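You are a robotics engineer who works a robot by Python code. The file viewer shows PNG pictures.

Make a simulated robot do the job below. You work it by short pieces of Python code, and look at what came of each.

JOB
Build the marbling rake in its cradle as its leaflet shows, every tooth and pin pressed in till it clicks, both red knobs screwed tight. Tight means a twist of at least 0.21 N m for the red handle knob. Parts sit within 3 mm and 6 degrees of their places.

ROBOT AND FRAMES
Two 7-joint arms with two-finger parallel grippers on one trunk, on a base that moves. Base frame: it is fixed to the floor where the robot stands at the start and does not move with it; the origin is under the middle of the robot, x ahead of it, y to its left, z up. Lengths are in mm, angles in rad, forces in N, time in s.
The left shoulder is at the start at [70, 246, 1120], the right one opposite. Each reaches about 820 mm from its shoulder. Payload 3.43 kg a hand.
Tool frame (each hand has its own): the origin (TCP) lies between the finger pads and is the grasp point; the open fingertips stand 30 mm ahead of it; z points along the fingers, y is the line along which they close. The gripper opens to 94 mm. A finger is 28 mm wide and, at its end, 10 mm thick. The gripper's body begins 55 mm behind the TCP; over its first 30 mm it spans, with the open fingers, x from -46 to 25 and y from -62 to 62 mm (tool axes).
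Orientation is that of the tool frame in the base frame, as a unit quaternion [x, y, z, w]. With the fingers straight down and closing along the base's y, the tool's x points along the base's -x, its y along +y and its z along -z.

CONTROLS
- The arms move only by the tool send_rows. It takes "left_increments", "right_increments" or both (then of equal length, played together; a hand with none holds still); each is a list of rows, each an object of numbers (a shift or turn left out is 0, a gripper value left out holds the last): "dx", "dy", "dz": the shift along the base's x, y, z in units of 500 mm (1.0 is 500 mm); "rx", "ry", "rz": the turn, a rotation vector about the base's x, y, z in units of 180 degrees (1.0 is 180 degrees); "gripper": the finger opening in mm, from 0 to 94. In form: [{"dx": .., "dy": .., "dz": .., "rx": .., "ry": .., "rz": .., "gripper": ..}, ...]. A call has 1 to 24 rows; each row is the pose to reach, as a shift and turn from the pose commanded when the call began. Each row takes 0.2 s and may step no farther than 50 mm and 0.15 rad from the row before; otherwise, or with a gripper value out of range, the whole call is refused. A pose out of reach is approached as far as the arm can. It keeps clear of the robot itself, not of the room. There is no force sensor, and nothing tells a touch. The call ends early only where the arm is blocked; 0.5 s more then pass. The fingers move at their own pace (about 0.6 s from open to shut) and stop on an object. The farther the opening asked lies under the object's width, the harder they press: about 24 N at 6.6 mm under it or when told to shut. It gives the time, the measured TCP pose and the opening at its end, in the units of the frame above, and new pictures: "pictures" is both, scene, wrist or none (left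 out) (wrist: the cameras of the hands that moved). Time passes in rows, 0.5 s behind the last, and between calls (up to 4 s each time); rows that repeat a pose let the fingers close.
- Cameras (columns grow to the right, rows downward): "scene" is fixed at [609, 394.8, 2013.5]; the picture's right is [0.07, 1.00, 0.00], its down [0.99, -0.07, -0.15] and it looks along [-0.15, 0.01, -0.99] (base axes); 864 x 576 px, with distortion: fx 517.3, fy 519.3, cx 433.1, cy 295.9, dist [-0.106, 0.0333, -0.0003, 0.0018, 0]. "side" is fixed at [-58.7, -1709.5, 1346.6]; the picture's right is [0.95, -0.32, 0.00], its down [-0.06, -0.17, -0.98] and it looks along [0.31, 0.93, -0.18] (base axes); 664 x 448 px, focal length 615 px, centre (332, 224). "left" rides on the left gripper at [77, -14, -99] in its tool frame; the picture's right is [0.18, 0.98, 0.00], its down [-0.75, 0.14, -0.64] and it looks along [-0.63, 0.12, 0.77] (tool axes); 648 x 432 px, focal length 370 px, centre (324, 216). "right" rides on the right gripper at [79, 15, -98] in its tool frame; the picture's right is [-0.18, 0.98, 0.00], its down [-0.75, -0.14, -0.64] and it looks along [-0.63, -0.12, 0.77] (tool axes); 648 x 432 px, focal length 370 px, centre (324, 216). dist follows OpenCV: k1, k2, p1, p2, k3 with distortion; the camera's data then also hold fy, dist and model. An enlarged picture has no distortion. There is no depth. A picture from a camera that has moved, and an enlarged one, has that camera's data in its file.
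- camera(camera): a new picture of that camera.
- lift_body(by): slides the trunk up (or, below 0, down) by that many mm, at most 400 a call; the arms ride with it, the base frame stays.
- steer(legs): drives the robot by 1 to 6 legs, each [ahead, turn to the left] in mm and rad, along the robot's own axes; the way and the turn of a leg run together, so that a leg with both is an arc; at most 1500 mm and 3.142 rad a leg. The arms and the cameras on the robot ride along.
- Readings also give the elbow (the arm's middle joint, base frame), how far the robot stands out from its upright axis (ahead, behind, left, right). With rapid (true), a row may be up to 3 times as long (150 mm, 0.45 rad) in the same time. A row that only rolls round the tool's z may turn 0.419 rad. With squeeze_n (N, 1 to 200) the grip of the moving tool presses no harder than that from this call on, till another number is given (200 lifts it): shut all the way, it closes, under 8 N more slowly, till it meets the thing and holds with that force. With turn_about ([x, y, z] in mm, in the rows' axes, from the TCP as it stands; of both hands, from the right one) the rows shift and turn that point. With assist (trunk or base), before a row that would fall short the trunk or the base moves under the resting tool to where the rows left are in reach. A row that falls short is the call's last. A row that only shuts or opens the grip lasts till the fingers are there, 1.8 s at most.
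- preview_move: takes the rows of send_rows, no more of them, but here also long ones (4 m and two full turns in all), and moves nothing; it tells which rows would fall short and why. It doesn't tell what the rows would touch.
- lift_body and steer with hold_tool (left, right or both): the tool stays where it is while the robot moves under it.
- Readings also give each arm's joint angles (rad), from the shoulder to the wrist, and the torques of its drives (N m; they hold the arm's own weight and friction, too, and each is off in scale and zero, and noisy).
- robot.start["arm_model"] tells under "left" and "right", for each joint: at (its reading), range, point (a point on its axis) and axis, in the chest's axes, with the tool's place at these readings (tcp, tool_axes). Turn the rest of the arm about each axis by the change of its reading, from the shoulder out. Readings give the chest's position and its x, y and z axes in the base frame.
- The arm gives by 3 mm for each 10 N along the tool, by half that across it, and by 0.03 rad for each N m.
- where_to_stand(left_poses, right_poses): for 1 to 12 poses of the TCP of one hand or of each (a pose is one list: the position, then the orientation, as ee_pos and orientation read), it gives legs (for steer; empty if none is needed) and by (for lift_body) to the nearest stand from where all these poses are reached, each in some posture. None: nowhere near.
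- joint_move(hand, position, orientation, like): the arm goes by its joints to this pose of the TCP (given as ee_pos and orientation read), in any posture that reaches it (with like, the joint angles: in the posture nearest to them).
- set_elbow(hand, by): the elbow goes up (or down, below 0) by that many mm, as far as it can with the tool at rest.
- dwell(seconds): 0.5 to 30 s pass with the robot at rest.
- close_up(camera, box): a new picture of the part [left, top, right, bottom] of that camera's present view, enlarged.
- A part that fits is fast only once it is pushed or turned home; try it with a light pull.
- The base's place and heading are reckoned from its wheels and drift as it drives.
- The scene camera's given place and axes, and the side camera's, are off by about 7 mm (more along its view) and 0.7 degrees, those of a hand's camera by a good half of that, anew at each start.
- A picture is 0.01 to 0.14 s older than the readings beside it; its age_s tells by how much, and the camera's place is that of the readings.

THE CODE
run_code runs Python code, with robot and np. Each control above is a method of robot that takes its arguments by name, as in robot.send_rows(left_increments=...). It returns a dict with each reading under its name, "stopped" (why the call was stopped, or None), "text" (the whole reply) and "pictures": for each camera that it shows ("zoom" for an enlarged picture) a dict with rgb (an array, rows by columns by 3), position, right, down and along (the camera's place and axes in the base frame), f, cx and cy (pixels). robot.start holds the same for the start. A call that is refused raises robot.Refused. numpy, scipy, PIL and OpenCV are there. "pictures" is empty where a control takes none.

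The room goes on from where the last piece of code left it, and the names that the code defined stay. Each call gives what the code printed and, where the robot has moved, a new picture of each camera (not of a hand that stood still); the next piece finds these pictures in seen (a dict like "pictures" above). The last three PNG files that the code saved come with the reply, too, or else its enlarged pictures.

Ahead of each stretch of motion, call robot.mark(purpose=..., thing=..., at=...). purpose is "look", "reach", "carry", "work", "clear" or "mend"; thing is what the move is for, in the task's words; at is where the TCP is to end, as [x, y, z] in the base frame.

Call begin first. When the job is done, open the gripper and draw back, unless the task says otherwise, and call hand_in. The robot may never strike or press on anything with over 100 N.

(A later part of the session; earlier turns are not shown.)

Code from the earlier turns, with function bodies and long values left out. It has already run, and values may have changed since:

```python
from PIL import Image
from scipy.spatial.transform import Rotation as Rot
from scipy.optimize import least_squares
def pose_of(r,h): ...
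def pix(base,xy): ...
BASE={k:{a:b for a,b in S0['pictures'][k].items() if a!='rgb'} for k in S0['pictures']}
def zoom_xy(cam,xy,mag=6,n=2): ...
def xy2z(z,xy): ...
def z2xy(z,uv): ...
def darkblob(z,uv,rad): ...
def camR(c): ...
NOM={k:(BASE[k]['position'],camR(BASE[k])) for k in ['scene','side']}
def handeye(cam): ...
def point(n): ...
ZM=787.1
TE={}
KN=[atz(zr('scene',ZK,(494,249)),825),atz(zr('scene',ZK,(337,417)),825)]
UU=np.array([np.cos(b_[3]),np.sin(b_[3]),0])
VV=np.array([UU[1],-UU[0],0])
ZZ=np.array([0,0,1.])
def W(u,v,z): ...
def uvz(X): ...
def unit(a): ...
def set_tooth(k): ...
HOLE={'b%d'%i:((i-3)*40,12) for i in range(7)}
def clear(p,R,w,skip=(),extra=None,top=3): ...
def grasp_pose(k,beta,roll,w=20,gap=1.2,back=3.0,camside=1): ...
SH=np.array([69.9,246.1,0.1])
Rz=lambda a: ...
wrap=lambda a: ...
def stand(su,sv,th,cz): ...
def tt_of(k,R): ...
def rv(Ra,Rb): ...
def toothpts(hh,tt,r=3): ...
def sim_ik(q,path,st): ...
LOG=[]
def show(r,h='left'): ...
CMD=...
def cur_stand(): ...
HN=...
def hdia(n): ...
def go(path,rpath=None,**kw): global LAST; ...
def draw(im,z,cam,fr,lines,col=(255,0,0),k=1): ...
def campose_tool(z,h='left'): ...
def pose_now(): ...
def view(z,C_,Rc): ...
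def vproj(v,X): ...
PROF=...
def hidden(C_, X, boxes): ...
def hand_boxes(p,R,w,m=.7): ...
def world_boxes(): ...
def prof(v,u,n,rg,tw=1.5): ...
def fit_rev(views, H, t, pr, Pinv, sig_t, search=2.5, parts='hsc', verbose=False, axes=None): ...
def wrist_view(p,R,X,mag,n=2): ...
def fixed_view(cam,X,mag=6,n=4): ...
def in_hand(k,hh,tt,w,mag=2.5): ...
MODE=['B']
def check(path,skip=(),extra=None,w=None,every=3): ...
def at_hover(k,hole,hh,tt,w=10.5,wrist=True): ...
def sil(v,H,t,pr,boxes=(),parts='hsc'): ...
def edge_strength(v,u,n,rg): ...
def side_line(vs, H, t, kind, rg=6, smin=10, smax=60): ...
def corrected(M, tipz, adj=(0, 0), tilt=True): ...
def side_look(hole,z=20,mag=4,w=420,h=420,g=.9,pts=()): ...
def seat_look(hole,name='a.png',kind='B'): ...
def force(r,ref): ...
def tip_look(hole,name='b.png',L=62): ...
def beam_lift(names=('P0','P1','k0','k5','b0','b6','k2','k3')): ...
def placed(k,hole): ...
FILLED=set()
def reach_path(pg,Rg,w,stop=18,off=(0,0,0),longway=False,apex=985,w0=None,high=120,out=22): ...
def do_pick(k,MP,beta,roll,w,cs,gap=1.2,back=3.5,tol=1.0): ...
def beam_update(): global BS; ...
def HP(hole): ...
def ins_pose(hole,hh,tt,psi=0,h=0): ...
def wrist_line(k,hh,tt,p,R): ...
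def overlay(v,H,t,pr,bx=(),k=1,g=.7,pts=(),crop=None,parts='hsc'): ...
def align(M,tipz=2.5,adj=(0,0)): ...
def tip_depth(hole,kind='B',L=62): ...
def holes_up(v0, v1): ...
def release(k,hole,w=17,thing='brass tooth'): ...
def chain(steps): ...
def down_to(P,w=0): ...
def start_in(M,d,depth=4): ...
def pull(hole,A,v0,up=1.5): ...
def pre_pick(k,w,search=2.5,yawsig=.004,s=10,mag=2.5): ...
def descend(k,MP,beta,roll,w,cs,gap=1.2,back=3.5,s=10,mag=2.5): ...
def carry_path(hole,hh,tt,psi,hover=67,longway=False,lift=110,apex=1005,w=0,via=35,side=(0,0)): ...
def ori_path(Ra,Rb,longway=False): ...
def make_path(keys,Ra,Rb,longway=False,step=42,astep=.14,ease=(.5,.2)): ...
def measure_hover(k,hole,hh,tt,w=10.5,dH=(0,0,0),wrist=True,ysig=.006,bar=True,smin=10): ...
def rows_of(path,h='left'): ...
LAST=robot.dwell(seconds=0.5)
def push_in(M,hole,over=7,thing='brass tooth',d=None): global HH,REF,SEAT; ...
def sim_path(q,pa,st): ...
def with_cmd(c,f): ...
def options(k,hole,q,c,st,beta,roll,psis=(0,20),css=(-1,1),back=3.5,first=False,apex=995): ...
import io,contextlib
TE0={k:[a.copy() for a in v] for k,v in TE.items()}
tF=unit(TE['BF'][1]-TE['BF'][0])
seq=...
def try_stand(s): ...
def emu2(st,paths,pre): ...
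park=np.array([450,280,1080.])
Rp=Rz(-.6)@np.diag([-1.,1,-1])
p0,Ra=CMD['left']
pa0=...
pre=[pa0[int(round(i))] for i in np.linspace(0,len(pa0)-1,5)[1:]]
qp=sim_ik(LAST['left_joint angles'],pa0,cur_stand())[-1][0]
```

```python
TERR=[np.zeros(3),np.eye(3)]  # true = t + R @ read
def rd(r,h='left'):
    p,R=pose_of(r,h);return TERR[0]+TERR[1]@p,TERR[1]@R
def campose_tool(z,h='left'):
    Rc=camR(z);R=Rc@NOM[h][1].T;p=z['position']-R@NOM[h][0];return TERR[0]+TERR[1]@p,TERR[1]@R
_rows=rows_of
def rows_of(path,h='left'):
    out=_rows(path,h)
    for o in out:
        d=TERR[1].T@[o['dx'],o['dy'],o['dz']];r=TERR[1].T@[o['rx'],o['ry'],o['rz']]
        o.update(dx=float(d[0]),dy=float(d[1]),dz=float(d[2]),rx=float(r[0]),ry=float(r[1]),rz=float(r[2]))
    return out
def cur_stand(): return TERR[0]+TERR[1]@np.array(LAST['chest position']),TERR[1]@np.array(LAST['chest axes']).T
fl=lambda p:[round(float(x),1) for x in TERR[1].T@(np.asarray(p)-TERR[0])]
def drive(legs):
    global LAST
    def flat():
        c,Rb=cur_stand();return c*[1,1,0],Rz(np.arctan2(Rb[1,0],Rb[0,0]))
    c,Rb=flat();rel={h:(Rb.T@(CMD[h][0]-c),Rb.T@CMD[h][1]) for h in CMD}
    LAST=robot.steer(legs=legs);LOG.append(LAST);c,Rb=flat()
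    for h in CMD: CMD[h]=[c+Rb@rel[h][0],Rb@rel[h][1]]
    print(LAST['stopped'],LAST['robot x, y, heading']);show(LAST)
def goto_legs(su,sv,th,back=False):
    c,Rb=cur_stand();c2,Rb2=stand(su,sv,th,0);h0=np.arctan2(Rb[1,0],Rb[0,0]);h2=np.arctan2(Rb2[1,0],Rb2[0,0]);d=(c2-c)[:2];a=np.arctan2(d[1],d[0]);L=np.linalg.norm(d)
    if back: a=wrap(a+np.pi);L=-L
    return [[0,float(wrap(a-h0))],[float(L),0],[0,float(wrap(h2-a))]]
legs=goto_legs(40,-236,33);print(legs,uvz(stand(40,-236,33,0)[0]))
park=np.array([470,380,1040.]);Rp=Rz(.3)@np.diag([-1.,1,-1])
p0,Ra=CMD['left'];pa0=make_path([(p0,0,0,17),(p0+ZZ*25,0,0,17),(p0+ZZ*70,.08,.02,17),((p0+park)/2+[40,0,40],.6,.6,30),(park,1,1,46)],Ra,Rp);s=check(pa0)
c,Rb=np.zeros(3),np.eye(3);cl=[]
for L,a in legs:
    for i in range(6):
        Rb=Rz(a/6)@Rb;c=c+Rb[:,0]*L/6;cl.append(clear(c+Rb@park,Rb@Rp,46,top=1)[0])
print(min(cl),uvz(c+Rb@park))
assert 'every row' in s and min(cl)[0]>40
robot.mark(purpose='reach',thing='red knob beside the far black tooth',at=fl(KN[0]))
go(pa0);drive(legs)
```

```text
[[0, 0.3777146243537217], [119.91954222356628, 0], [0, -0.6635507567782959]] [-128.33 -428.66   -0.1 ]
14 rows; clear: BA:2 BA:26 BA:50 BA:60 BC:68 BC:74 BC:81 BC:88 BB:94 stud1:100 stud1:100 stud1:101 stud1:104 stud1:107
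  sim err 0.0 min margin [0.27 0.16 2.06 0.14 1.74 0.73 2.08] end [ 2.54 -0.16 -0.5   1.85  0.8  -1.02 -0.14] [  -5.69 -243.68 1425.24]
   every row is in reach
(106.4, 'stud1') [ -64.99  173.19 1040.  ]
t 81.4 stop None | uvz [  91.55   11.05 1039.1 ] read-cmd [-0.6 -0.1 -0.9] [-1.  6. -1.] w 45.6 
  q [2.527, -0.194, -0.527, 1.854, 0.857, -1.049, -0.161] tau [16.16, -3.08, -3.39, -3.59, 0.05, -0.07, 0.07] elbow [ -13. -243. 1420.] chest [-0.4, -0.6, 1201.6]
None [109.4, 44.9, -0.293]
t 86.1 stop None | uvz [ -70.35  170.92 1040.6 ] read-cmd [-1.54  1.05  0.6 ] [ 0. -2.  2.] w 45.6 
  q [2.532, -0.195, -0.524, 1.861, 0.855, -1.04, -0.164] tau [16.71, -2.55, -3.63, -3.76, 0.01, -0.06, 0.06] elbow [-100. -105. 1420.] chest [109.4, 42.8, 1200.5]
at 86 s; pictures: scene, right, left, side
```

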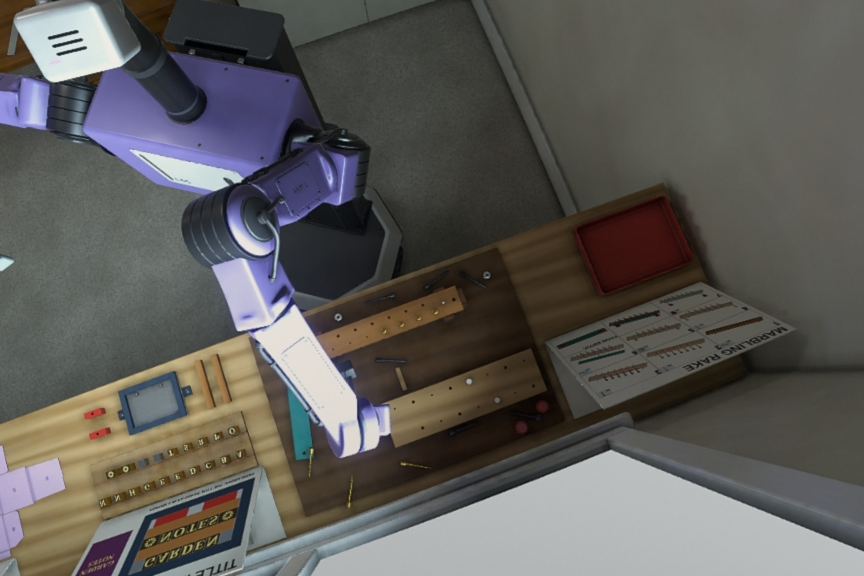

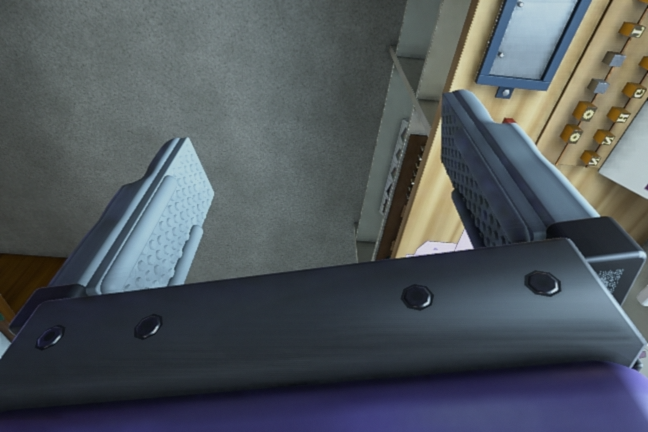

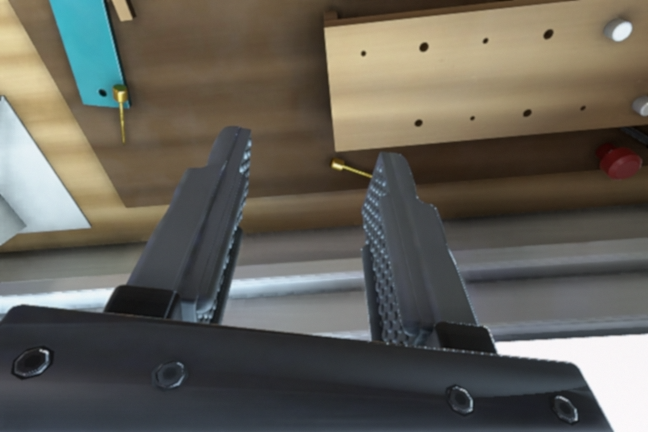

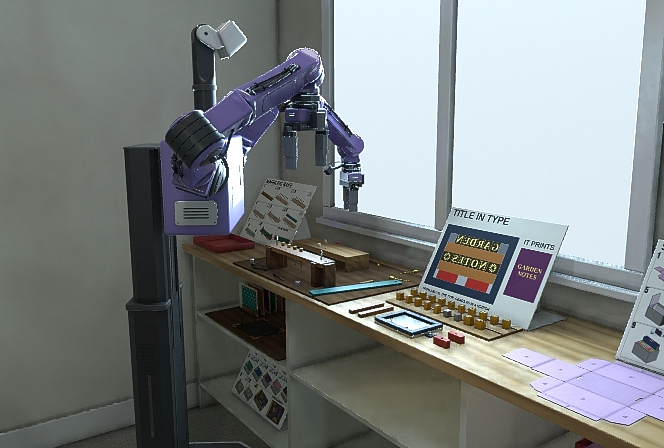

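```python
def hole_pt(n): return HP(n) if n in HOLE else point(n)
def wrist_holes(p,R,names=HN,tol=3.,w=18):
    hp,hR=handeye('left');C_=p+R@hp;Rc=R@hR;got=[];bx=hand_boxes(p,R,w,2)
    for n in names:
        if n in FILLED: continue
        X=hole_pt(n);d=Rc.T@(X-C_)
        if d[2]<40: continue
        xy=d[:2]/d[2];u=pix(BASE['left'],xy)
        if not(10<u[0]<638 and 10<u[1]<422) or hidden(C_,X[None],bx)[0]: continue
        cosv=abs(unit(X-C_)[2]);z=zoom_xy('left',xy,5 if d[2]>170 else 3,1);sc=z['f']/d[2];uv=xy2z(z,xy);b=darkblob(z,uv,(hdia(n)*.75+tol)*sc)
        if b is None: continue
        exp=hdia(n)*sc*np.sqrt(cosv*np.linalg.norm(d)/d[2])
        if abs(b[1]/exp-1)>.17 or np.linalg.norm(b[0]-uv)>tol*sc: continue
        got.append((n,X,z2xy(z,b[0])))
    return got
def pnp(p,R,got,sp=(1,1,.5),sr=(.0015,.0015,.0015)):
    hp,hR=handeye('left')
    def f(x):
        P=p+x[:3];Q=Rot.from_rotvec(x[3:]).as_matrix()@R;C_=P+Q@hp;Rc=Q@hR;r=[]
        for n,X,xy in got: d=Rc.T@(X-C_);r+=list((d[:2]/d[2]-xy)*d[2]/.12)
        return np.concatenate([r,x[:3]/sp,x[3:]/sr])
    s=least_squares(f,np.zeros(6),loss='soft_l1');print('pnp',[g[0] for g in got],'shift',s.x[:3],'rot mrad',(s.x[3:]*1000).round(1),'rms',np.sqrt(np.mean(s.fun[:-6]**2)).round(2))
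    return p+s.x[:3],Rot.from_rotvec(s.x[3:]).as_matrix()@R
def register(tol=9,w=18):
    p,R=pose_now();got=wrist_holes(p,R,tol=tol,w=w);P,Q=pnp(p,R,got,(10,10,.6),(.0015,.0015,.02))
    dR=Rz(rv(R,Q)[2]);dt=(P-dR@p)*[1,1,0];TERR[0]=dt+dR@TERR[0];TERR[1]=dR@TERR[1]
    for h in CMD: CMD[h]=[dt+dR@CMD[h][0],dR@CMD[h][1]]
    c,Rb=cur_stand();print('shoulder',uvz(c+Rb@SH),'base',uvz(c))
register(w=46)
v=fixed_view('scene',KN[0]-25*UU);Image.fromarray(overlay(v,TE['KF'][0],unit(TE['KF'][1]-TE['KF'][0]),PROF['K'],(),1,.55,[(k,(0,255,0)) for k in KN])).save('a.png')
```

```text
pnp ['ra0', 'ra1', 'ra2', 'ra3', 'rb0', 'rb1', 'rb2', 'rb3', 'T1'] shift [ 1.3  -0.45 -0.47] rot mrad [-0.6  0.  -0.6] rms 0.12
shoulder [  37.26 -234.74 1200.67] base [-128.92 -429.25 1200.5 ]
at 86 s; pictures: a.png
```

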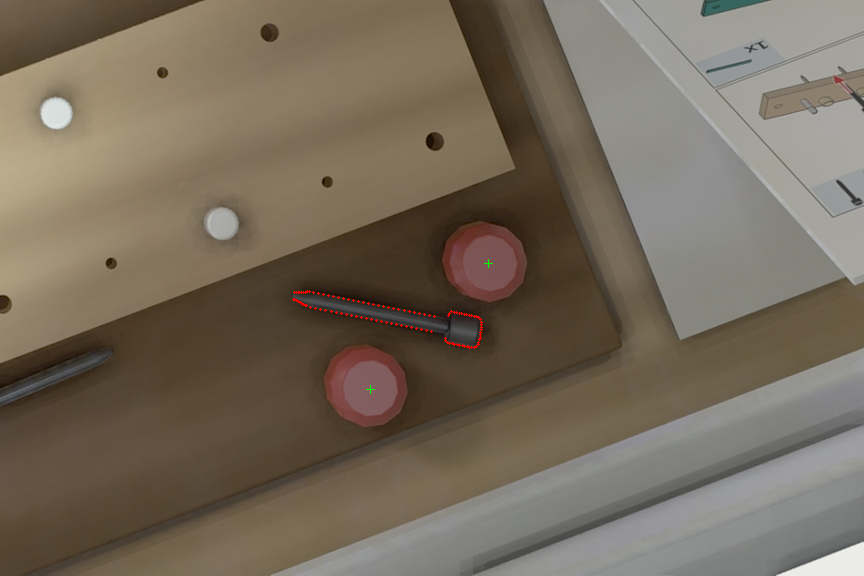

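```python
def end_pose(k,lat,lean=1.5,gap=0.,w=82,TEk=None):
    H,Tp=TEk or TE[k];t=unit((Tp-H)*[1,1,0]);mid=(H-6*unit(Tp-H)+Tp)/2;y=t*np.cos(np.radians(lean))-ZZ*np.sin(np.radians(lean));z=unit(-ZZ+y*(y@ZZ));x=np.cross(y,z)
    if x@VV>0: x,y=-x,-y
    R=np.array([x,y,z]).T;p=mid-x*lat-z*27;sg=np.sign(y@t);low=(p+R@[0,sg*(w/2+5),30])[2];return p+z*(ZM+gap-low)/z[2],R
for k in('KF','KE'):
    for lat in(3,5,7):
        for lean in(0,1.5):
            p,R=end_pose(k,lat,lean);print(k,lat,lean,clear(p,R,82,skip=(k,'mat','table'),top=4),R.T@(TE[k][0]-p),R.T@(TE[k][1]-p))
```

```text
KF 3 0 [(1.3, 'rack'), (3.9, 'knob0'), (7.1, 'sill'), (11.2, 'knobstem0')] [ 3.   31.04 23.76] [  3.   -37.03  27.46]
KF 3 1.5 [(0.6, 'rack'), (3.4, 'knob0'), (8.5, 'sill'), (10.7, 'knobstem0')] [ 3.   31.08 25.77] [  3.   -37.07  27.69]
KF 5 0 [(3.0, 'rack'), (5.4, 'sill'), (5.6, 'knob0'), (12.9, 'knobstem0')] [ 5.   31.04 23.76] [  5.   -37.03  27.46]
KF 5 1.5 [(2.3, 'rack'), (5.2, 'knob0'), (6.8, 'sill'), (12.5, 'knobstem0')] [ 5.   31.08 25.77] [  5.   -37.07  27.69]
KF 7 0 [(3.7, 'sill'), (4.7, 'rack'), (7.3, 'knob0'), (14.6, 'knobstem0')] [ 7.   31.04 23.76] [  7.   -37.03  27.46]
KF 7 1.5 [(4.0, 'rack'), (5.1, 'sill'), (6.9, 'knob0'), (14.2, 'knobstem0')] [ 7.   31.08 25.77] [  7.   -37.07  27.69]
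KE 3 0 [(4.7, 'rack'), (30.5, 'sill'), (35.5, 'pin1'), (43.5, 'frame')] [  3.   -30.85  23.76] [ 3.   36.85 27.46]
KE 3 1.5 [(4.7, 'rack'), (30.5, 'sill'), (34.1, 'pin1'), (43.5, 'frame')] [  3.   -30.89  25.77] [ 3.   36.89 27.69]
KE 5 0 [(6.7, 'rack'), (28.5, 'sill'), (36.7, 'pin1'), (41.5, 'frame')] [  5.   -30.85  23.76] [ 5.   36.85 27.46]
KE 5 1.5 [(6.7, 'rack'), (28.5, 'sill'), (35.3, 'pin1'), (41.5, 'frame')] [  5.   -30.89  25.77] [ 5.   36.89 27.69]
KE 7 0 [(8.7, 'rack'), (26.5, 'sill'), (37.9, 'pin1'), (39.5, 'frame')] [  7.   -30.85  23.76] [ 7.   36.85 27.46]
KE 7 1.5 [(8.7, 'rack'), (26.5, 'sill'), (36.6, 'pin1'), (39.5, 'frame')] [  7.   -30.89  25.77] [ 7.   36.89 27.69]
at 86 s; pictures: none, as the robot has not moved
```

```python
def hop_path(pg,Rg,w,zsafe,w0=None,longway=False,up0=None,dn=None,hold=True):
    p0,Ra=CMD['left'];w0=w if w0 is None else w0
    u0=-Ra[:,2] if up0 is None else up0;u1=-Rg[:,2] if dn is None else dn
    a=p0+u0*max(0,(zsafe-p0[2])/u0[2]);b=pg+u1*max(0,(zsafe-pg[2])/u1[2]);keys=[(p0,0,0,w0)]
    if a[2]>p0[2]+1: keys+=[(p0+(a-p0)*.62,0,0,w0),(a,0.03,0.03,w0)]
    if b[2]>pg[2]+1: keys+=[(b,.97,.97,w),(pg+(b-pg)*.62,1,1,w)]
    keys+=[(pg,1,1,w)];pa=make_path(keys,Ra,Rg,longway);return pa+([pa[-1]] if hold else [])
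def locate(k,w,s=31,mag=1.6,search=2.5,yawsig=.004):
    p,R=pose_now();got=wrist_holes(p,R,tol=3,w=w)
    if len(got)>=2: p,R=pnp(p,R,got)
    H,Tp=TE[k];t=unit(Tp-H);MODE[0]=k[0];v=wrist_view(p,R,H+s*t,mag);bx=hand_boxes(p,R,w)+world_boxes()
    try: H2,t2,q=fit_rev([(v,bx)],H,t,PROF[k[0]],np.diag([1/1,1/1,1/.03]),np.array([yawsig,.001]),search=search)
    except Exception as e: H2,t2,q=H,t,'no fit'
    print('pose-cmd',p-CMD['left'][0],(rv(CMD['left'][1],R)*1000).round(1),'tooth shift',H2-H,q,'head in tool',R.T@(H2-p),'tip',R.T@(H2+68*t2-p))
    Image.fromarray(overlay(v,H2,t2,PROF[k[0]],bx,g=.55)).save('a.png');return p,R,H2,t2
G=end_pose('KE',6.5,1.0);path=hop_path(G[0]+ZZ*64,G[1],82,930,w0=46);s=check(path);assert 'every row' in s
robot.mark(purpose='reach',thing='black tooth behind the rack',at=fl(G[0]))
go(path);MP=locate('KE',82)
```

```text
10 rows; clear: glass:144 glass:125 glass:106 glass:87 glass:68 glass:50 rack:34 rack:18 rack:11 rack:11
  sim err 0.0 min margin [0.47 0.26 1.9  0.68 2.   1.85 2.8 ] end [ 1.99  0.38 -0.61  1.28  0.87 -0.95 -0.18] [   1.4    41.64 1284.44]
   every row is in reach
t 88.6 stop None | uvz [ 93.67 281.9  881.7 ] read-cmd [-1.8  -0.05 -0.16] [-0. -3. -5.] w 81.4 
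  q [1.986, 0.367, -0.625, 1.293, 0.894, -0.948, -0.201] tau [18.79, -5.62, -3.21, -3.26, 0.02, 0.04, 0.02] elbow [   0.   38. 1287.] chest [108.9, 44.0, 1200.7]
pnp ['rb1', 'rb2', 'rb3'] shift [-0.82  0.4  -0.35] rot mrad [-0.1 -0.1  0.5] rms 0.25
pose-cmd [-2.74  0.04 -0.17] [-0.9 -3.7 -5.1] tooth shift [ 0.11 -0.57 -0.  ] (15, 0.17) head in tool [  4.1  -31.08  89.  ] tip [ 4.44 36.88 91.39]
at 89 s; pictures: scene, left, side, a.png
```

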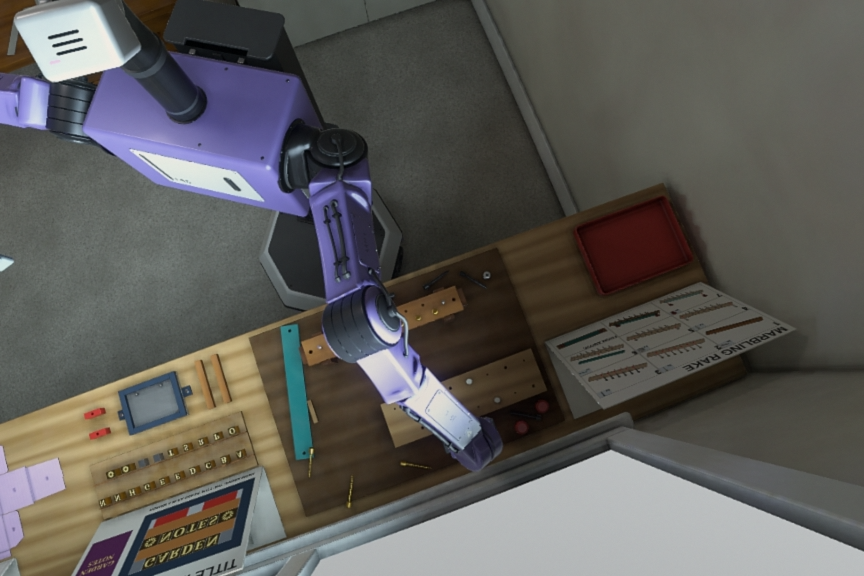

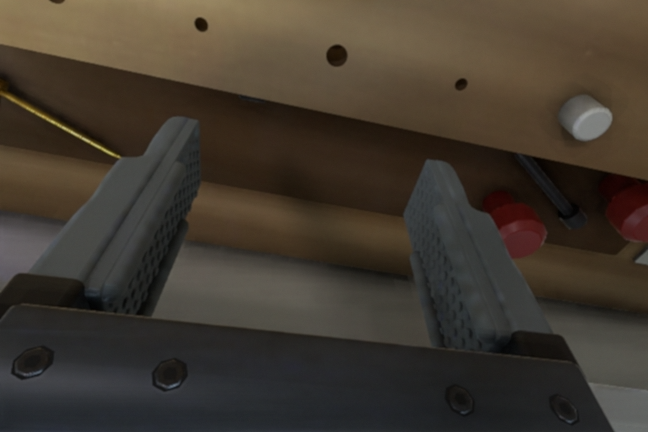

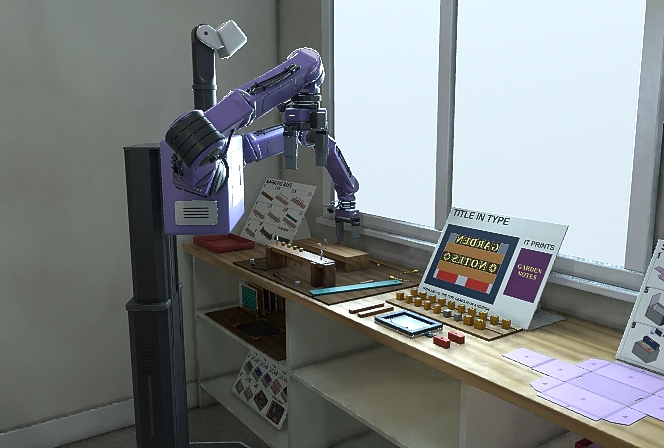

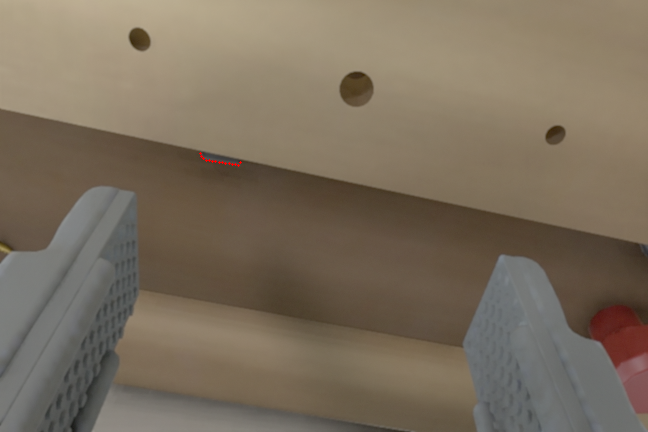

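```python
def comp(MP,pg,Rg):
    c0,Rc0=CMD['left'];return pg-(MP[0]-c0),Rot.from_rotvec(-rv(Rc0,MP[1])).as_matrix()@Rg
def down(pc,Rc,w,n=5):
    c0=CMD['left'][0];d=c0[2]-pc[2];fr_={5:(.85,.55,.25,.06,0),4:(.75,.35,.08,0)}[n]
    return [(pc+ZZ*d*f+(c0-pc)*[1,1,0]*(.3 if i==0 else 0),Rc,w) for i,f in enumerate(fr_)]+[(pc,Rc,w)]
pc,Rc=comp(MP,*G);pc=pc-ZZ*.7
go(down(pc,Rc,82));p,R=pose_now();got=wrist_holes(p,R,w=82)
if len(got)>=2: p,R=pnp(p,R,got)
print('finger ends over mat',[round((p+R@[0,s*46,30])[2]-ZM,2) for s in(-1,1)],'head',R.T@(TE['KE'][0]-p),'tip',R.T@(TE['KE'][1]-p),'F',force(LAST,LOG[-2]))
```

```text
t 90.1 stop None | uvz [ 93.64 285.12 819.1 ] read-cmd [-1.44  0.89  1.77] [ 6.  0. -2.] w 81.7 
  q [1.792, 0.424, -0.531, 1.136, 0.897, -0.902, -0.178] tau [16.77, -4.06, -2.56, -2.41, 0.1, -0.2, 0.04] elbow [   7.   54. 1232.] chest [108.4, 43.6, 1200.7]
pnp ['rb1', 'rb2', 'rb3'] shift [-0.79  0.71 -0.57] rot mrad [-0.5 -0.3  0.9] rms 0.58
finger ends over mat [np.float64(2.06), np.float64(1.04)] head [  8.36 -31.32  25.66] tip [ 8.09 36.42 28.61] F [0.5 0.9 3.6]
at 90 s; pictures: scene, left, side, 978_zoom.png, 979_zoom.png, 980_zoom.png
```

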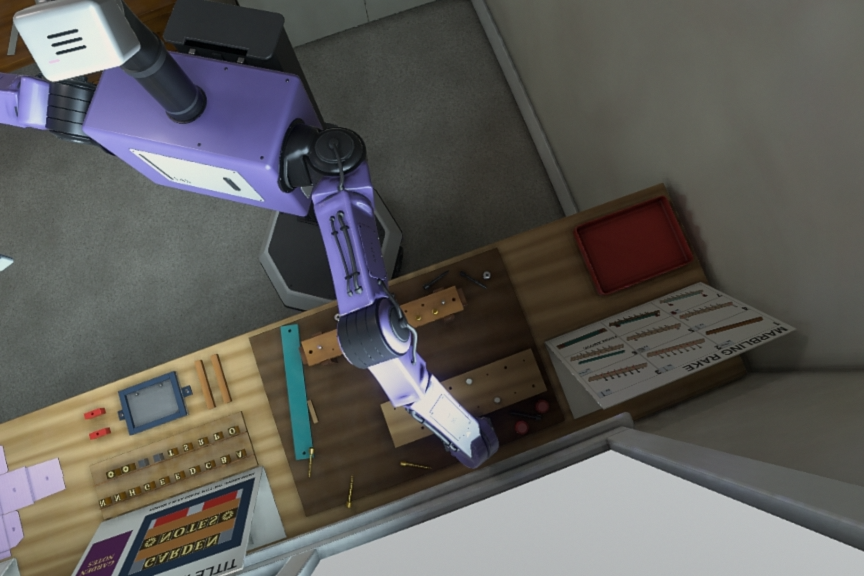

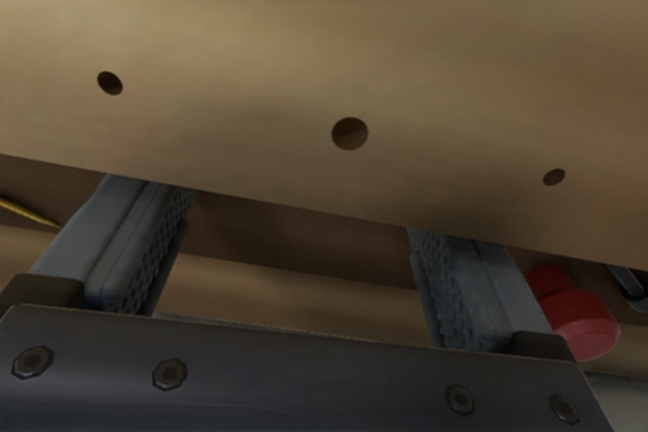

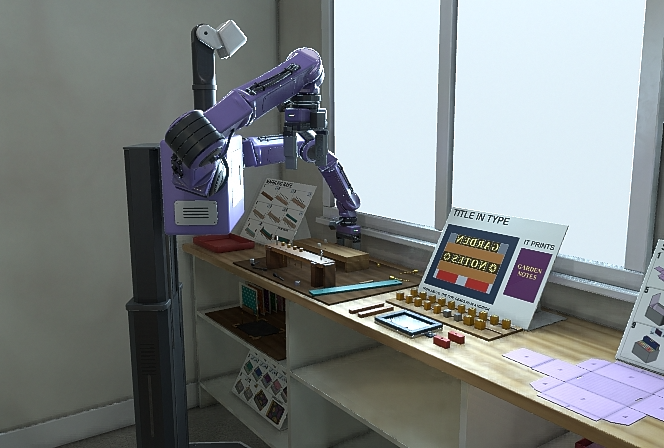

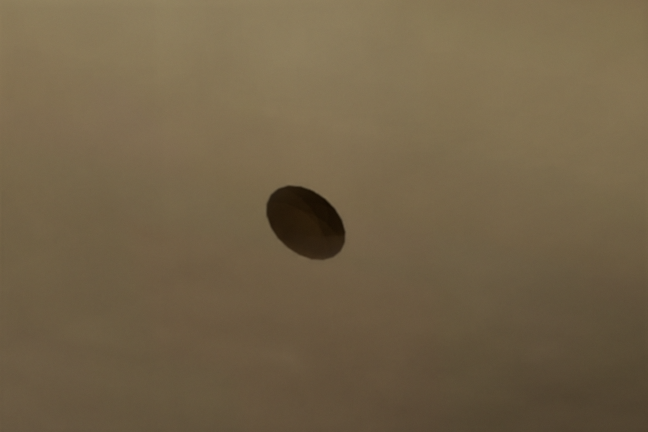

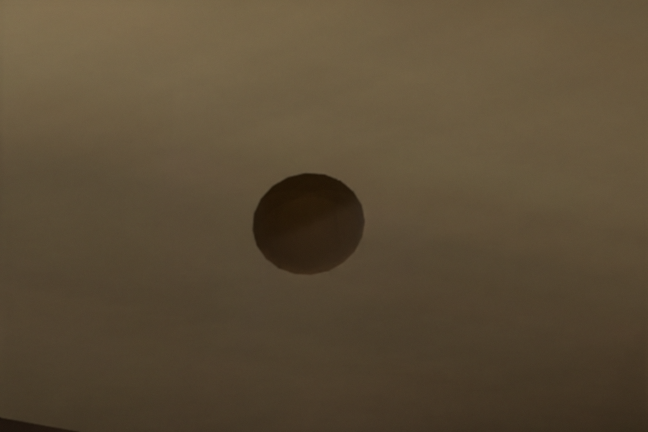

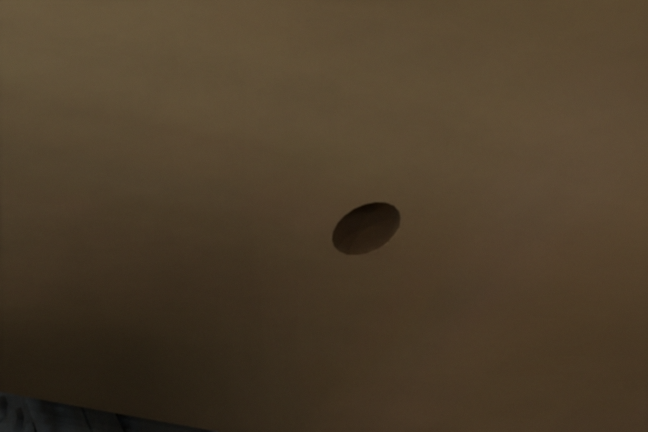

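```python
def blank(): Image.fromarray(np.zeros((8,8,3),np.uint8)).save('a.png')
c0,Rc=CMD['left'];pc=c0-ZZ*.3+Rc[:,0]*1.0
go([(pc,Rc,82),(pc,Rc,0)],squeeze_n=10)
def spot(k,u,v,hd):
    t=np.array([np.cos(np.radians(hd)),np.sin(np.radians(hd)),0]);c=W(u,v,0);zh,zt=(6.3,2.6) if k[0]=='K' else (6.5,.93)
    return [c-31*t+ZZ*(ZM+zh),c+36.8*t+ZZ*(ZM+zt)]
def moved_pose(pose,A,B_):
    # the hand's pose after the tooth goes from A to B_ (turn about the vertical)
    ta,tb=A[1]-A[0],B_[1]-B_[0];dR=Rz(wrap(np.arctan2(tb[1],tb[0])-np.arctan2(ta[1],ta[0])));return B_[0]+dR@(pose[0]-A[0]),dR@pose[1]
new=spot('KE',72,92,151);Pn=moved_pose(G,TE['KE'],new);print(clear(*Pn,82,skip=('KE','mat','table')))
path=hop_path(Pn[0]+ZZ*3,Pn[1],0,925,up0=unit(ZZ+.04*VV));check(path,skip=('KE',),w=74);blank()
```

```text
t 91.1 stop None | uvz [ 94.33 284.91 818.4 ] read-cmd [-0.89  1.8   1.37] [ 6. -2. -2.] w 73.5 
  q [1.798, 0.422, -0.532, 1.147, 0.894, -0.892, -0.188] tau [17.66, -3.59, -1.49, -2.29, 0.36, -0.59, 0.09] elbow [   5.   55. 1236.] chest [108.7, 44.0, 1200.7]
[(14.5, 'rack'), (17.7, 'beam'), (25.6, 'leg1')]
13 rows; clear: mat:9 rack:11 rack:23 rack:44 pin0:40 pin0:39 pin0:48 beam:34 beam:22 rack:18 mat:11 mat:3 mat:3
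  sim err 0.0 min margin [0.58 0.53 1.86 0.36 1.69 1.86 2.76] end [ 2.19  0.38 -0.5   2.03  1.18 -0.28 -0.25] [  11.72   23.2  1332.13]
   every row is in reach
at 91 s; pictures: scene, left, side, a.png
```

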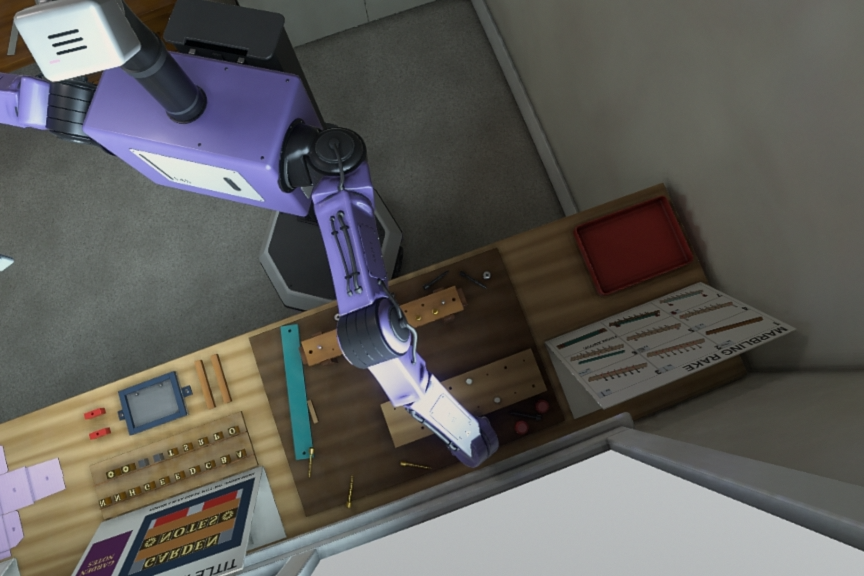

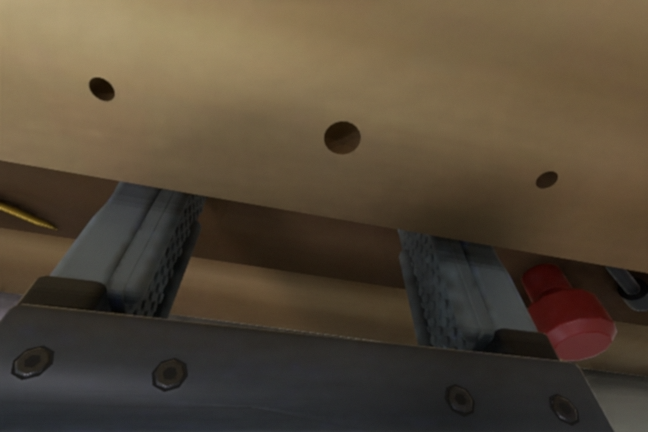

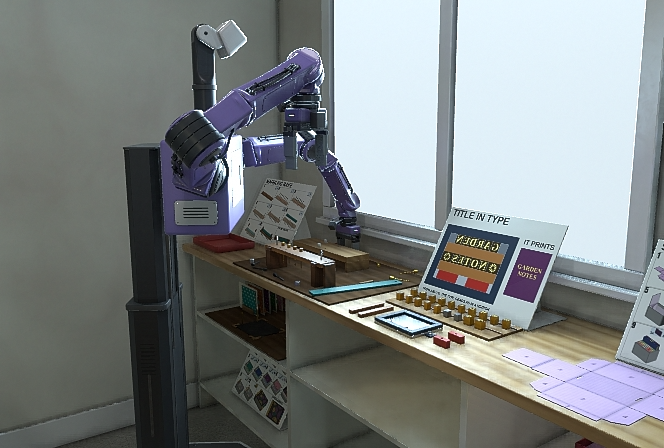

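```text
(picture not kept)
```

```python
robot.mark(purpose='carry',thing='black tooth, brought within reach',at=fl(Pn[0]))
go(path[:1]);assert LAST['left_gripper_width']>72.5
go(path[1:]);assert LAST['left_gripper_width']>72.5
def set_down(w,zgoal):
    p,R=pose_now();c0,Rc=CMD['left'];print('above',p[2]-zgoal);return c0-ZZ*(p[2]-zgoal),Rc
pc,Rc=set_down(0,Pn[0][2]+.8)
go([(pc,Rc,0),(pc,Rc,0),(pc,Rc,82)]);TE['KE']=new
MP=locate('KE',82,yawsig=.03,search=3);TE['KE']=[MP[2],MP[2]+68*MP[3]];set_tooth('KE');print(uvz(TE['KE'][0]),uvz(TE['KE'][1]))
G=end_pose('KF',6.5,1.0);path=hop_path(G[0]+ZZ*64,G[1],82,930);s=check(path)
```

```text
t 91.9 stop None | uvz [ 92.06 286.22 836.3 ] read-cmd [ 0.25 -0.22 -0.67] [-2. -1. -2.] w 73.4 
  q [1.852, 0.417, -0.552, 1.178, 0.883, -0.918, -0.178] tau [18.11, -3.94, -2.92, -3.64, 0.0, -0.13, 0.1] elbow [  10.   50. 1251.] chest [108.9, 44.0, 1200.6]
t 94.7 stop None | uvz [ 77.52  95.86 821.4 ] read-cmd [-0.76  0.55  0.48] [ 2. -5.  1.] w 73.4 
  q [2.187, 0.374, -0.506, 2.037, 1.223, -0.284, -0.29] tau [13.79, -6.05, -1.55, -1.27, 0.04, 0.01, 0.02] elbow [   9.   21. 1332.] chest [109.0, 44.3, 1200.6]
above 2.7790595173793236
t 95.7 stop None | uvz [ 77.97  95.06 817.8 ] read-cmd [-1.66  0.76 -0.34] [ 4. -1.  3.] w 82.2 
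  q [2.178, 0.375, -0.501, 2.03, 1.223, -0.281, -0.29] tau [13.43, -7.08, -1.64, -1.0, 0.04, -0.09, 0.07] elbow [   8.   26. 1331.] chest [108.9, 44.0, 1200.6]
pose-cmd [-1.22  0.12  0.14] [ 4.7 -0.6  1.2] tooth shift [-2.02 -1.26 -0.  ] (108, 0.59) head in tool [  8.24 -30.88  25.37] tip [ 9.08 37.06 27.99]
[ 49.21 111.38 793.36] [ 97.1   63.25 789.67]
16 rows; clear: KE:5 rack:18 beam:24 leg1:40 rack:53 pin0:54 pin0:54 pin0:49 pin0:50 pin1:48 pin1:43 sill:24 sill:13 sill:11 rack:10 rack:10
  sim err 0.0 min margin [0.59 0.51 1.76 0.35 1.65 1.73 2.23] end [ 1.89  0.71 -0.61  0.93  0.77 -1.11 -0.78] [  92.72   48.01 1242.28]
   every row is in reach
at 96 s; pictures: scene, left, side, a.png
```

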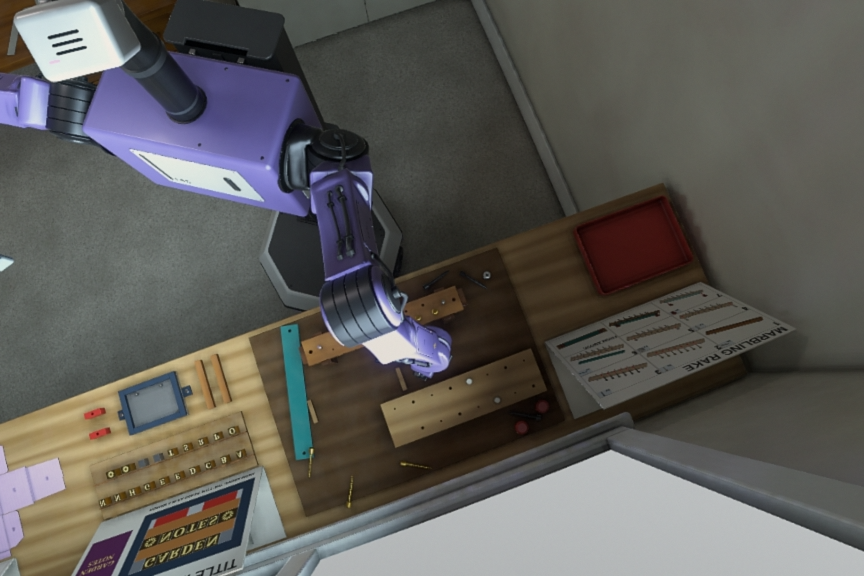

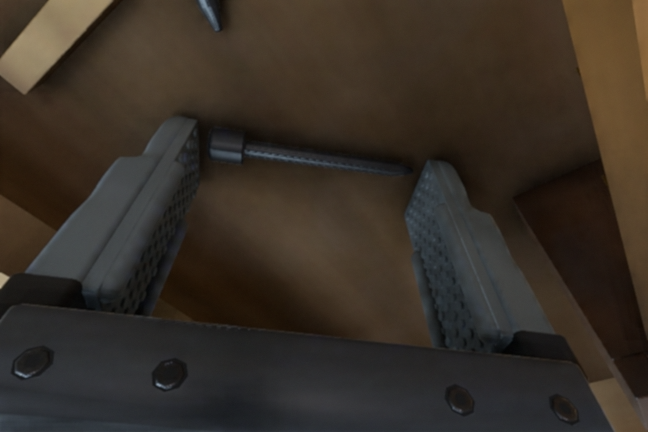

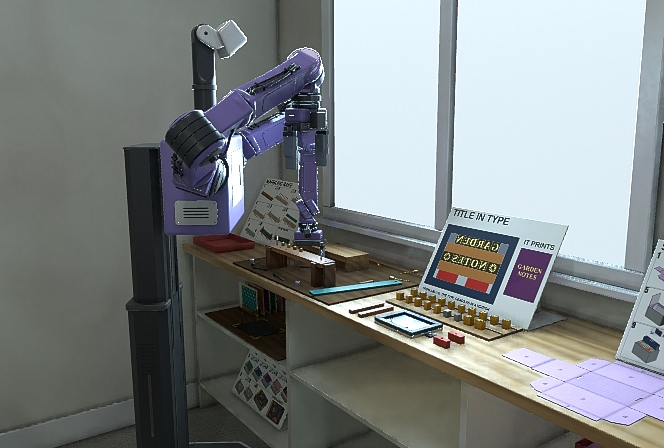

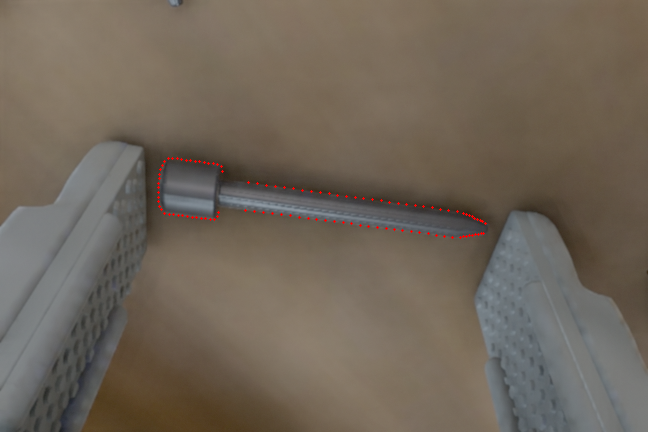

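```python
robot.mark(purpose='reach',thing='black tooth between the knobs',at=fl(G[0]))
go(path);MP=locate('KF',82)
pc,Rc=comp(MP,*end_pose('KF',6.5,1.0,TEk=[MP[2],MP[2]+68*MP[3]]));print(uvz(pc)-uvz(CMD['left'][0]))
```

```text
t 99.3 stop None | uvz [232.64 303.02 882.9 ] read-cmd [-2.28  0.54  1.04] [ 0. -4. -4.] w 82.2 
  q [1.922, 0.721, -0.595, 0.955, 0.714, -1.08, -0.778] tau [15.18, -7.17, -2.26, -4.07, -0.02, 0.0, 0.08] elbow [  98.   43. 1246.] chest [110.4, 43.1, 1201.9]
pose-cmd [-1.76  0.43  1.08] [ 1.7 -2.6 -4. ] tooth shift [ 1.43 -0.21  0.  ] (108, 0.66) head in tool [ 3.57 29.89 90.24] tip [  3.03 -38.06  92.57]
[ -1.49   3.04 -65.08]
at 99 s; pictures: scene, left, side, a.png
```

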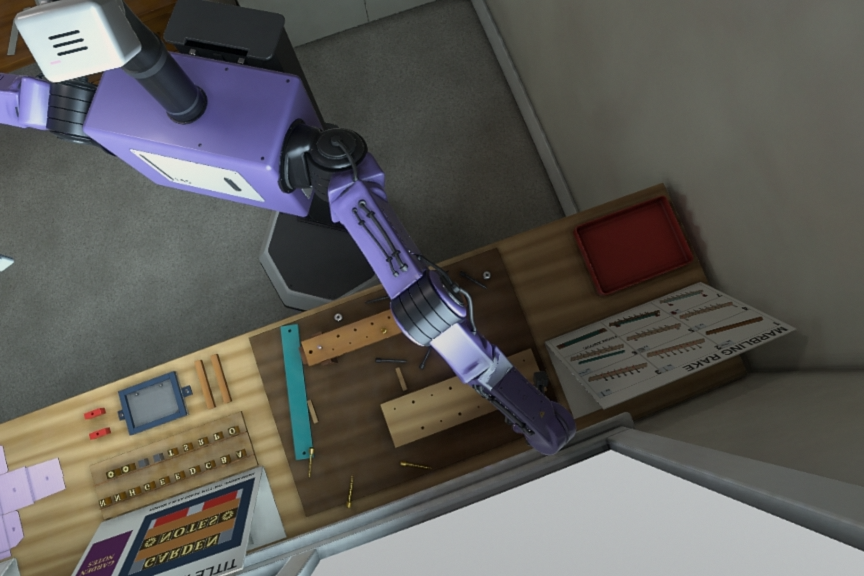

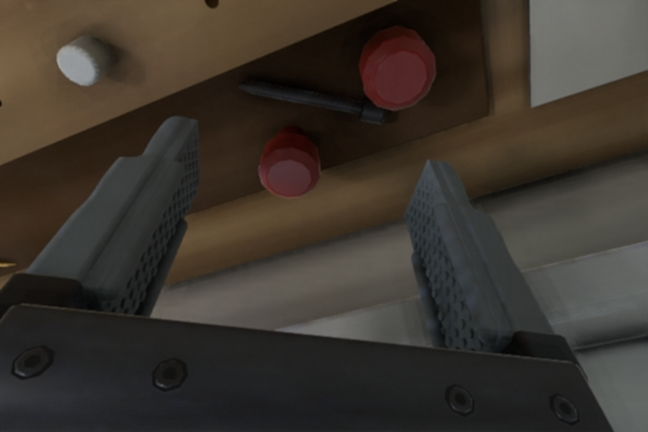

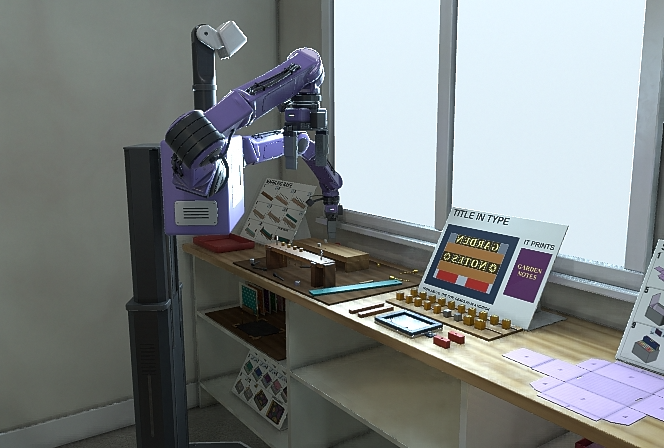

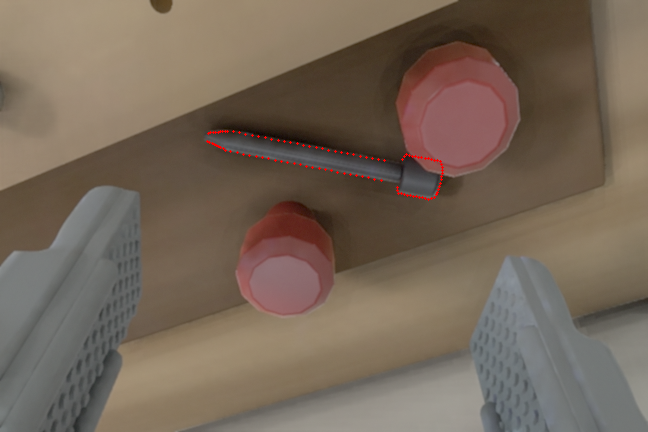

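```python
TEm=[MP[2],MP[2]+68*MP[3]];pc=pc-VV*.8+UU*.3-ZZ*.5
go(down(pc,Rc,82));MP=locate('KF',82);p,R=MP[:2];ends=[round((p+R@[0,s*46,30])[2]-ZM,2) for s in(-1,1)];print(ends,force(LAST,LOG[-2]))
tp=R.T@(MP[2]+68*MP[3]-p)
if tp[2]<29.2 and abs(tp[0])<10:
    go([(pc-ZZ*.3,Rc,0)],squeeze_n=10)
    new=spot('KF',195,92,241);Pn=moved_pose(G,TE['KF'],new);print(clear(*Pn,82,skip=('KF','mat','table')))
    path=hop_path(Pn[0]+ZZ*3,Pn[1],0,925,up0=ZZ);check(path,skip=('KF',),w=74,extra=toothpts(R.T@(MP[2]-p),R.T@MP[3]))
```

```text
t 100.8 stop None | uvz [231.75 303.9  818.6 ] read-cmd [-3.68  0.44  2.32] [ 4. -5. -4.] w 82.1 
  q [1.651, 0.771, -0.424, 0.766, 0.742, -1.059, -0.754] tau [13.8, -2.14, -1.35, -3.72, 0.19, -0.09, 0.11] elbow [ 102.   49. 1191.] chest [109.7, 43.6, 1200.0]
pose-cmd [-3.85  0.13  3.04] [ 3.2 -5.  -2.8] tooth shift [-0.17  0.2   0.  ] (93, 0.52) head in tool [ 5.37 31.88 26.63] tip [  5.49 -36.08  28.98]
[np.float64(1.37), np.float64(3.16)] [-0.4  0.1  3.6]
t 101.7 stop None | uvz [230.51 304.57 818.8 ] read-cmd [-2.68 -0.56  2.82] [-9. -1. -2.] w 73.7 
  q [1.637, 0.778, -0.41, 0.744, 0.747, -1.082, -0.742] tau [13.13, -1.06, -2.44, -4.15, -0.33, 0.39, 0.03] elbow [ 103.   47. 1185.] chest [108.4, 42.0, 1199.5]
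[(10.3, 'leg1'), (14.1, 'rack'), (17.2, 'beam')]
13 rows; clear: knob1:5 knob1:6 sill:14 pin1:33 pin1:38 pin0:44 rack:48 leg1:31 leg1:15 leg1:14 mat:10 mat:2 mat:2
  sim err 0.0 min margin [0.4  0.88 1.68 0.48 2.13 1.75 1.45] end [ 2.36  0.72 -0.71  1.92  0.52 -0.26 -1.55] [ 119.28   11.44 1329.12]
   every row is in reach
at 102 s; pictures: scene, left, side, a.png
```

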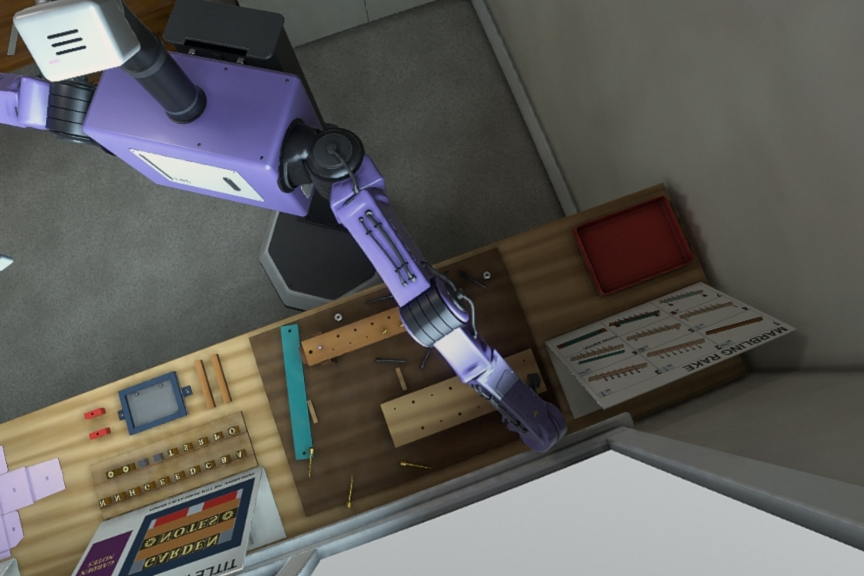

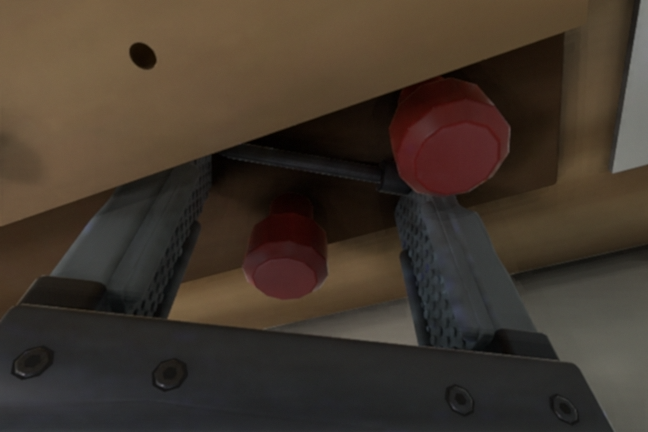

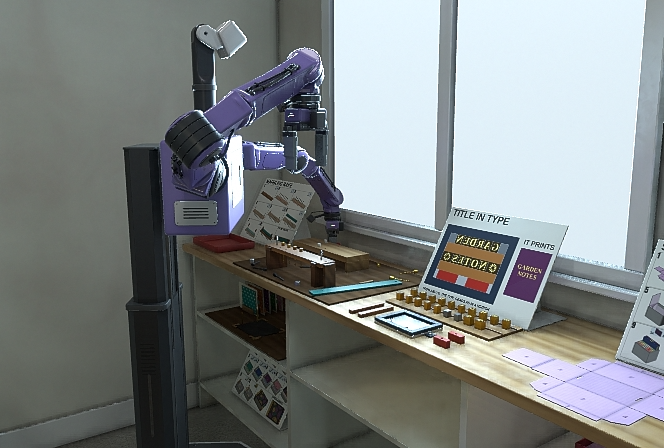

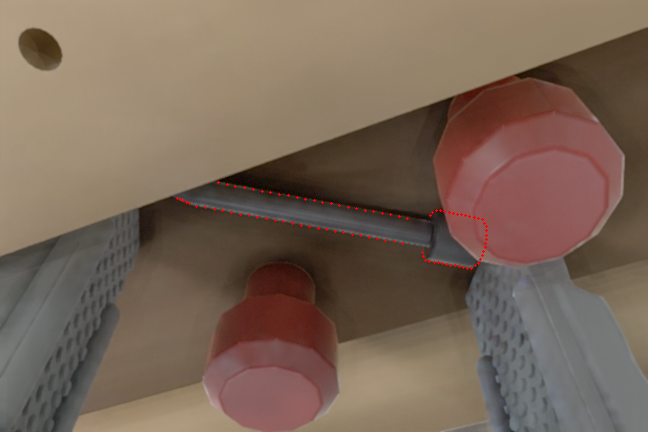

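```python
robot.mark(purpose='carry',thing='black tooth, brought within reach',at=fl(Pn[0]))
c0,Rc=CMD['left'];go([(c0+ZZ*8+[-1,0,0],Rc,0),(c0+ZZ*22+[-1,0,0],Rc,0)]);assert LAST['left_gripper_width']>72.5
go(path[1:]);assert LAST['left_gripper_width']>72.5
pc,Rc=set_down(0,Pn[0][2]+1.2)
go([(pc,Rc,0),(pc,Rc,0),(pc,Rc,82)]);TE['KF']=new
MP=locate('KF',82,yawsig=.03,search=3);TE['KF']=[MP[2],MP[2]+68*MP[3]];set_tooth('KF');print(uvz(TE['KF'][0]),uvz(TE['KF'][1]))
G=grasp_pose('BF',125,0,19,gap=1.0,back=4,camside=-1);print(G[2],clear(G[0],G[1],19,skip=('BF','mat','table')))
path=hop_path(G[0]-G[1][:,2]*22,G[1],19,925,w0=82);s=check(path,skip=('BF',))
```

```text
t 102.8 stop None | uvz [231.6  304.07 836.9 ] read-cmd [-2.48  0.34 -1.08] [-1.  2.  0.] w 73.6 
  q [1.749, 0.763, -0.473, 0.836, 0.716, -1.063, -0.756] tau [15.38, -3.53, -2.11, -4.25, 0.01, -0.15, 0.05] elbow [ 102.   48. 1208.] chest [109.3, 43.8, 1199.6]
t 105.4 stop None | uvz [189.36  96.03 821.8 ] read-cmd [ 0.03 -0.66  0.88] [ 3. -0. -2.] w 73.6 
  q [2.375, 0.728, -0.71, 1.932, 0.469, -0.237, -1.517] tau [9.92, -11.91, -0.67, -1.59, -0.08, 0.04, 0.03] elbow [ 123.   11. 1334.] chest [109.3, 43.9, 1199.9]
above 2.7211469754138307
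t 106.3 stop None | uvz [189.71  94.88 818.7 ] read-cmd [-1.17 -0.66  0.5 ] [ 2. -4.  2.] w 82.5 
  q [2.368, 0.737, -0.705, 1.927, 0.466, -0.232, -1.517] tau [9.57, -11.26, -1.57, -1.15, -0.07, -0.16, 0.02] elbow [ 125.   12. 1329.] chest [109.6, 44.1, 1200.2]
pose-cmd [-0.71 -0.9   0.96] [ 3.  -3.7  0.8] tooth shift [-0.56 -0.84  0.01] (108, 0.5) head in tool [ 6.41 31.06 26.46] tip [  6.57 -36.91  28.67]
[216.03 113.38 793.37] [168.61  64.78 789.68]
[ 9.49 -0.   27.05] [(10.7, 'sill'), (31.6, 'wall'), (31.9, 'frame')]
18 rows; clear: KF:5 leg1:10 leg1:17 leg1:34 pin0:42 pin0:42 rack:49 rack:47 rack:47 rack:47 rack:48 rack:63 sill:49 sill:26 sill:22 sill:20 mat:18 mat:18
  sim err 0.0 min margin [0.34 0.83 1.69 0.39 2.09 2.45 1.5 ] end [ 1.82  0.44  0.28  1.28  0.75  0.23 -1.27] [ -10.58   50.2  1237.72]
   every row is in reach
at 106 s; pictures: scene, left, side, a.png
```

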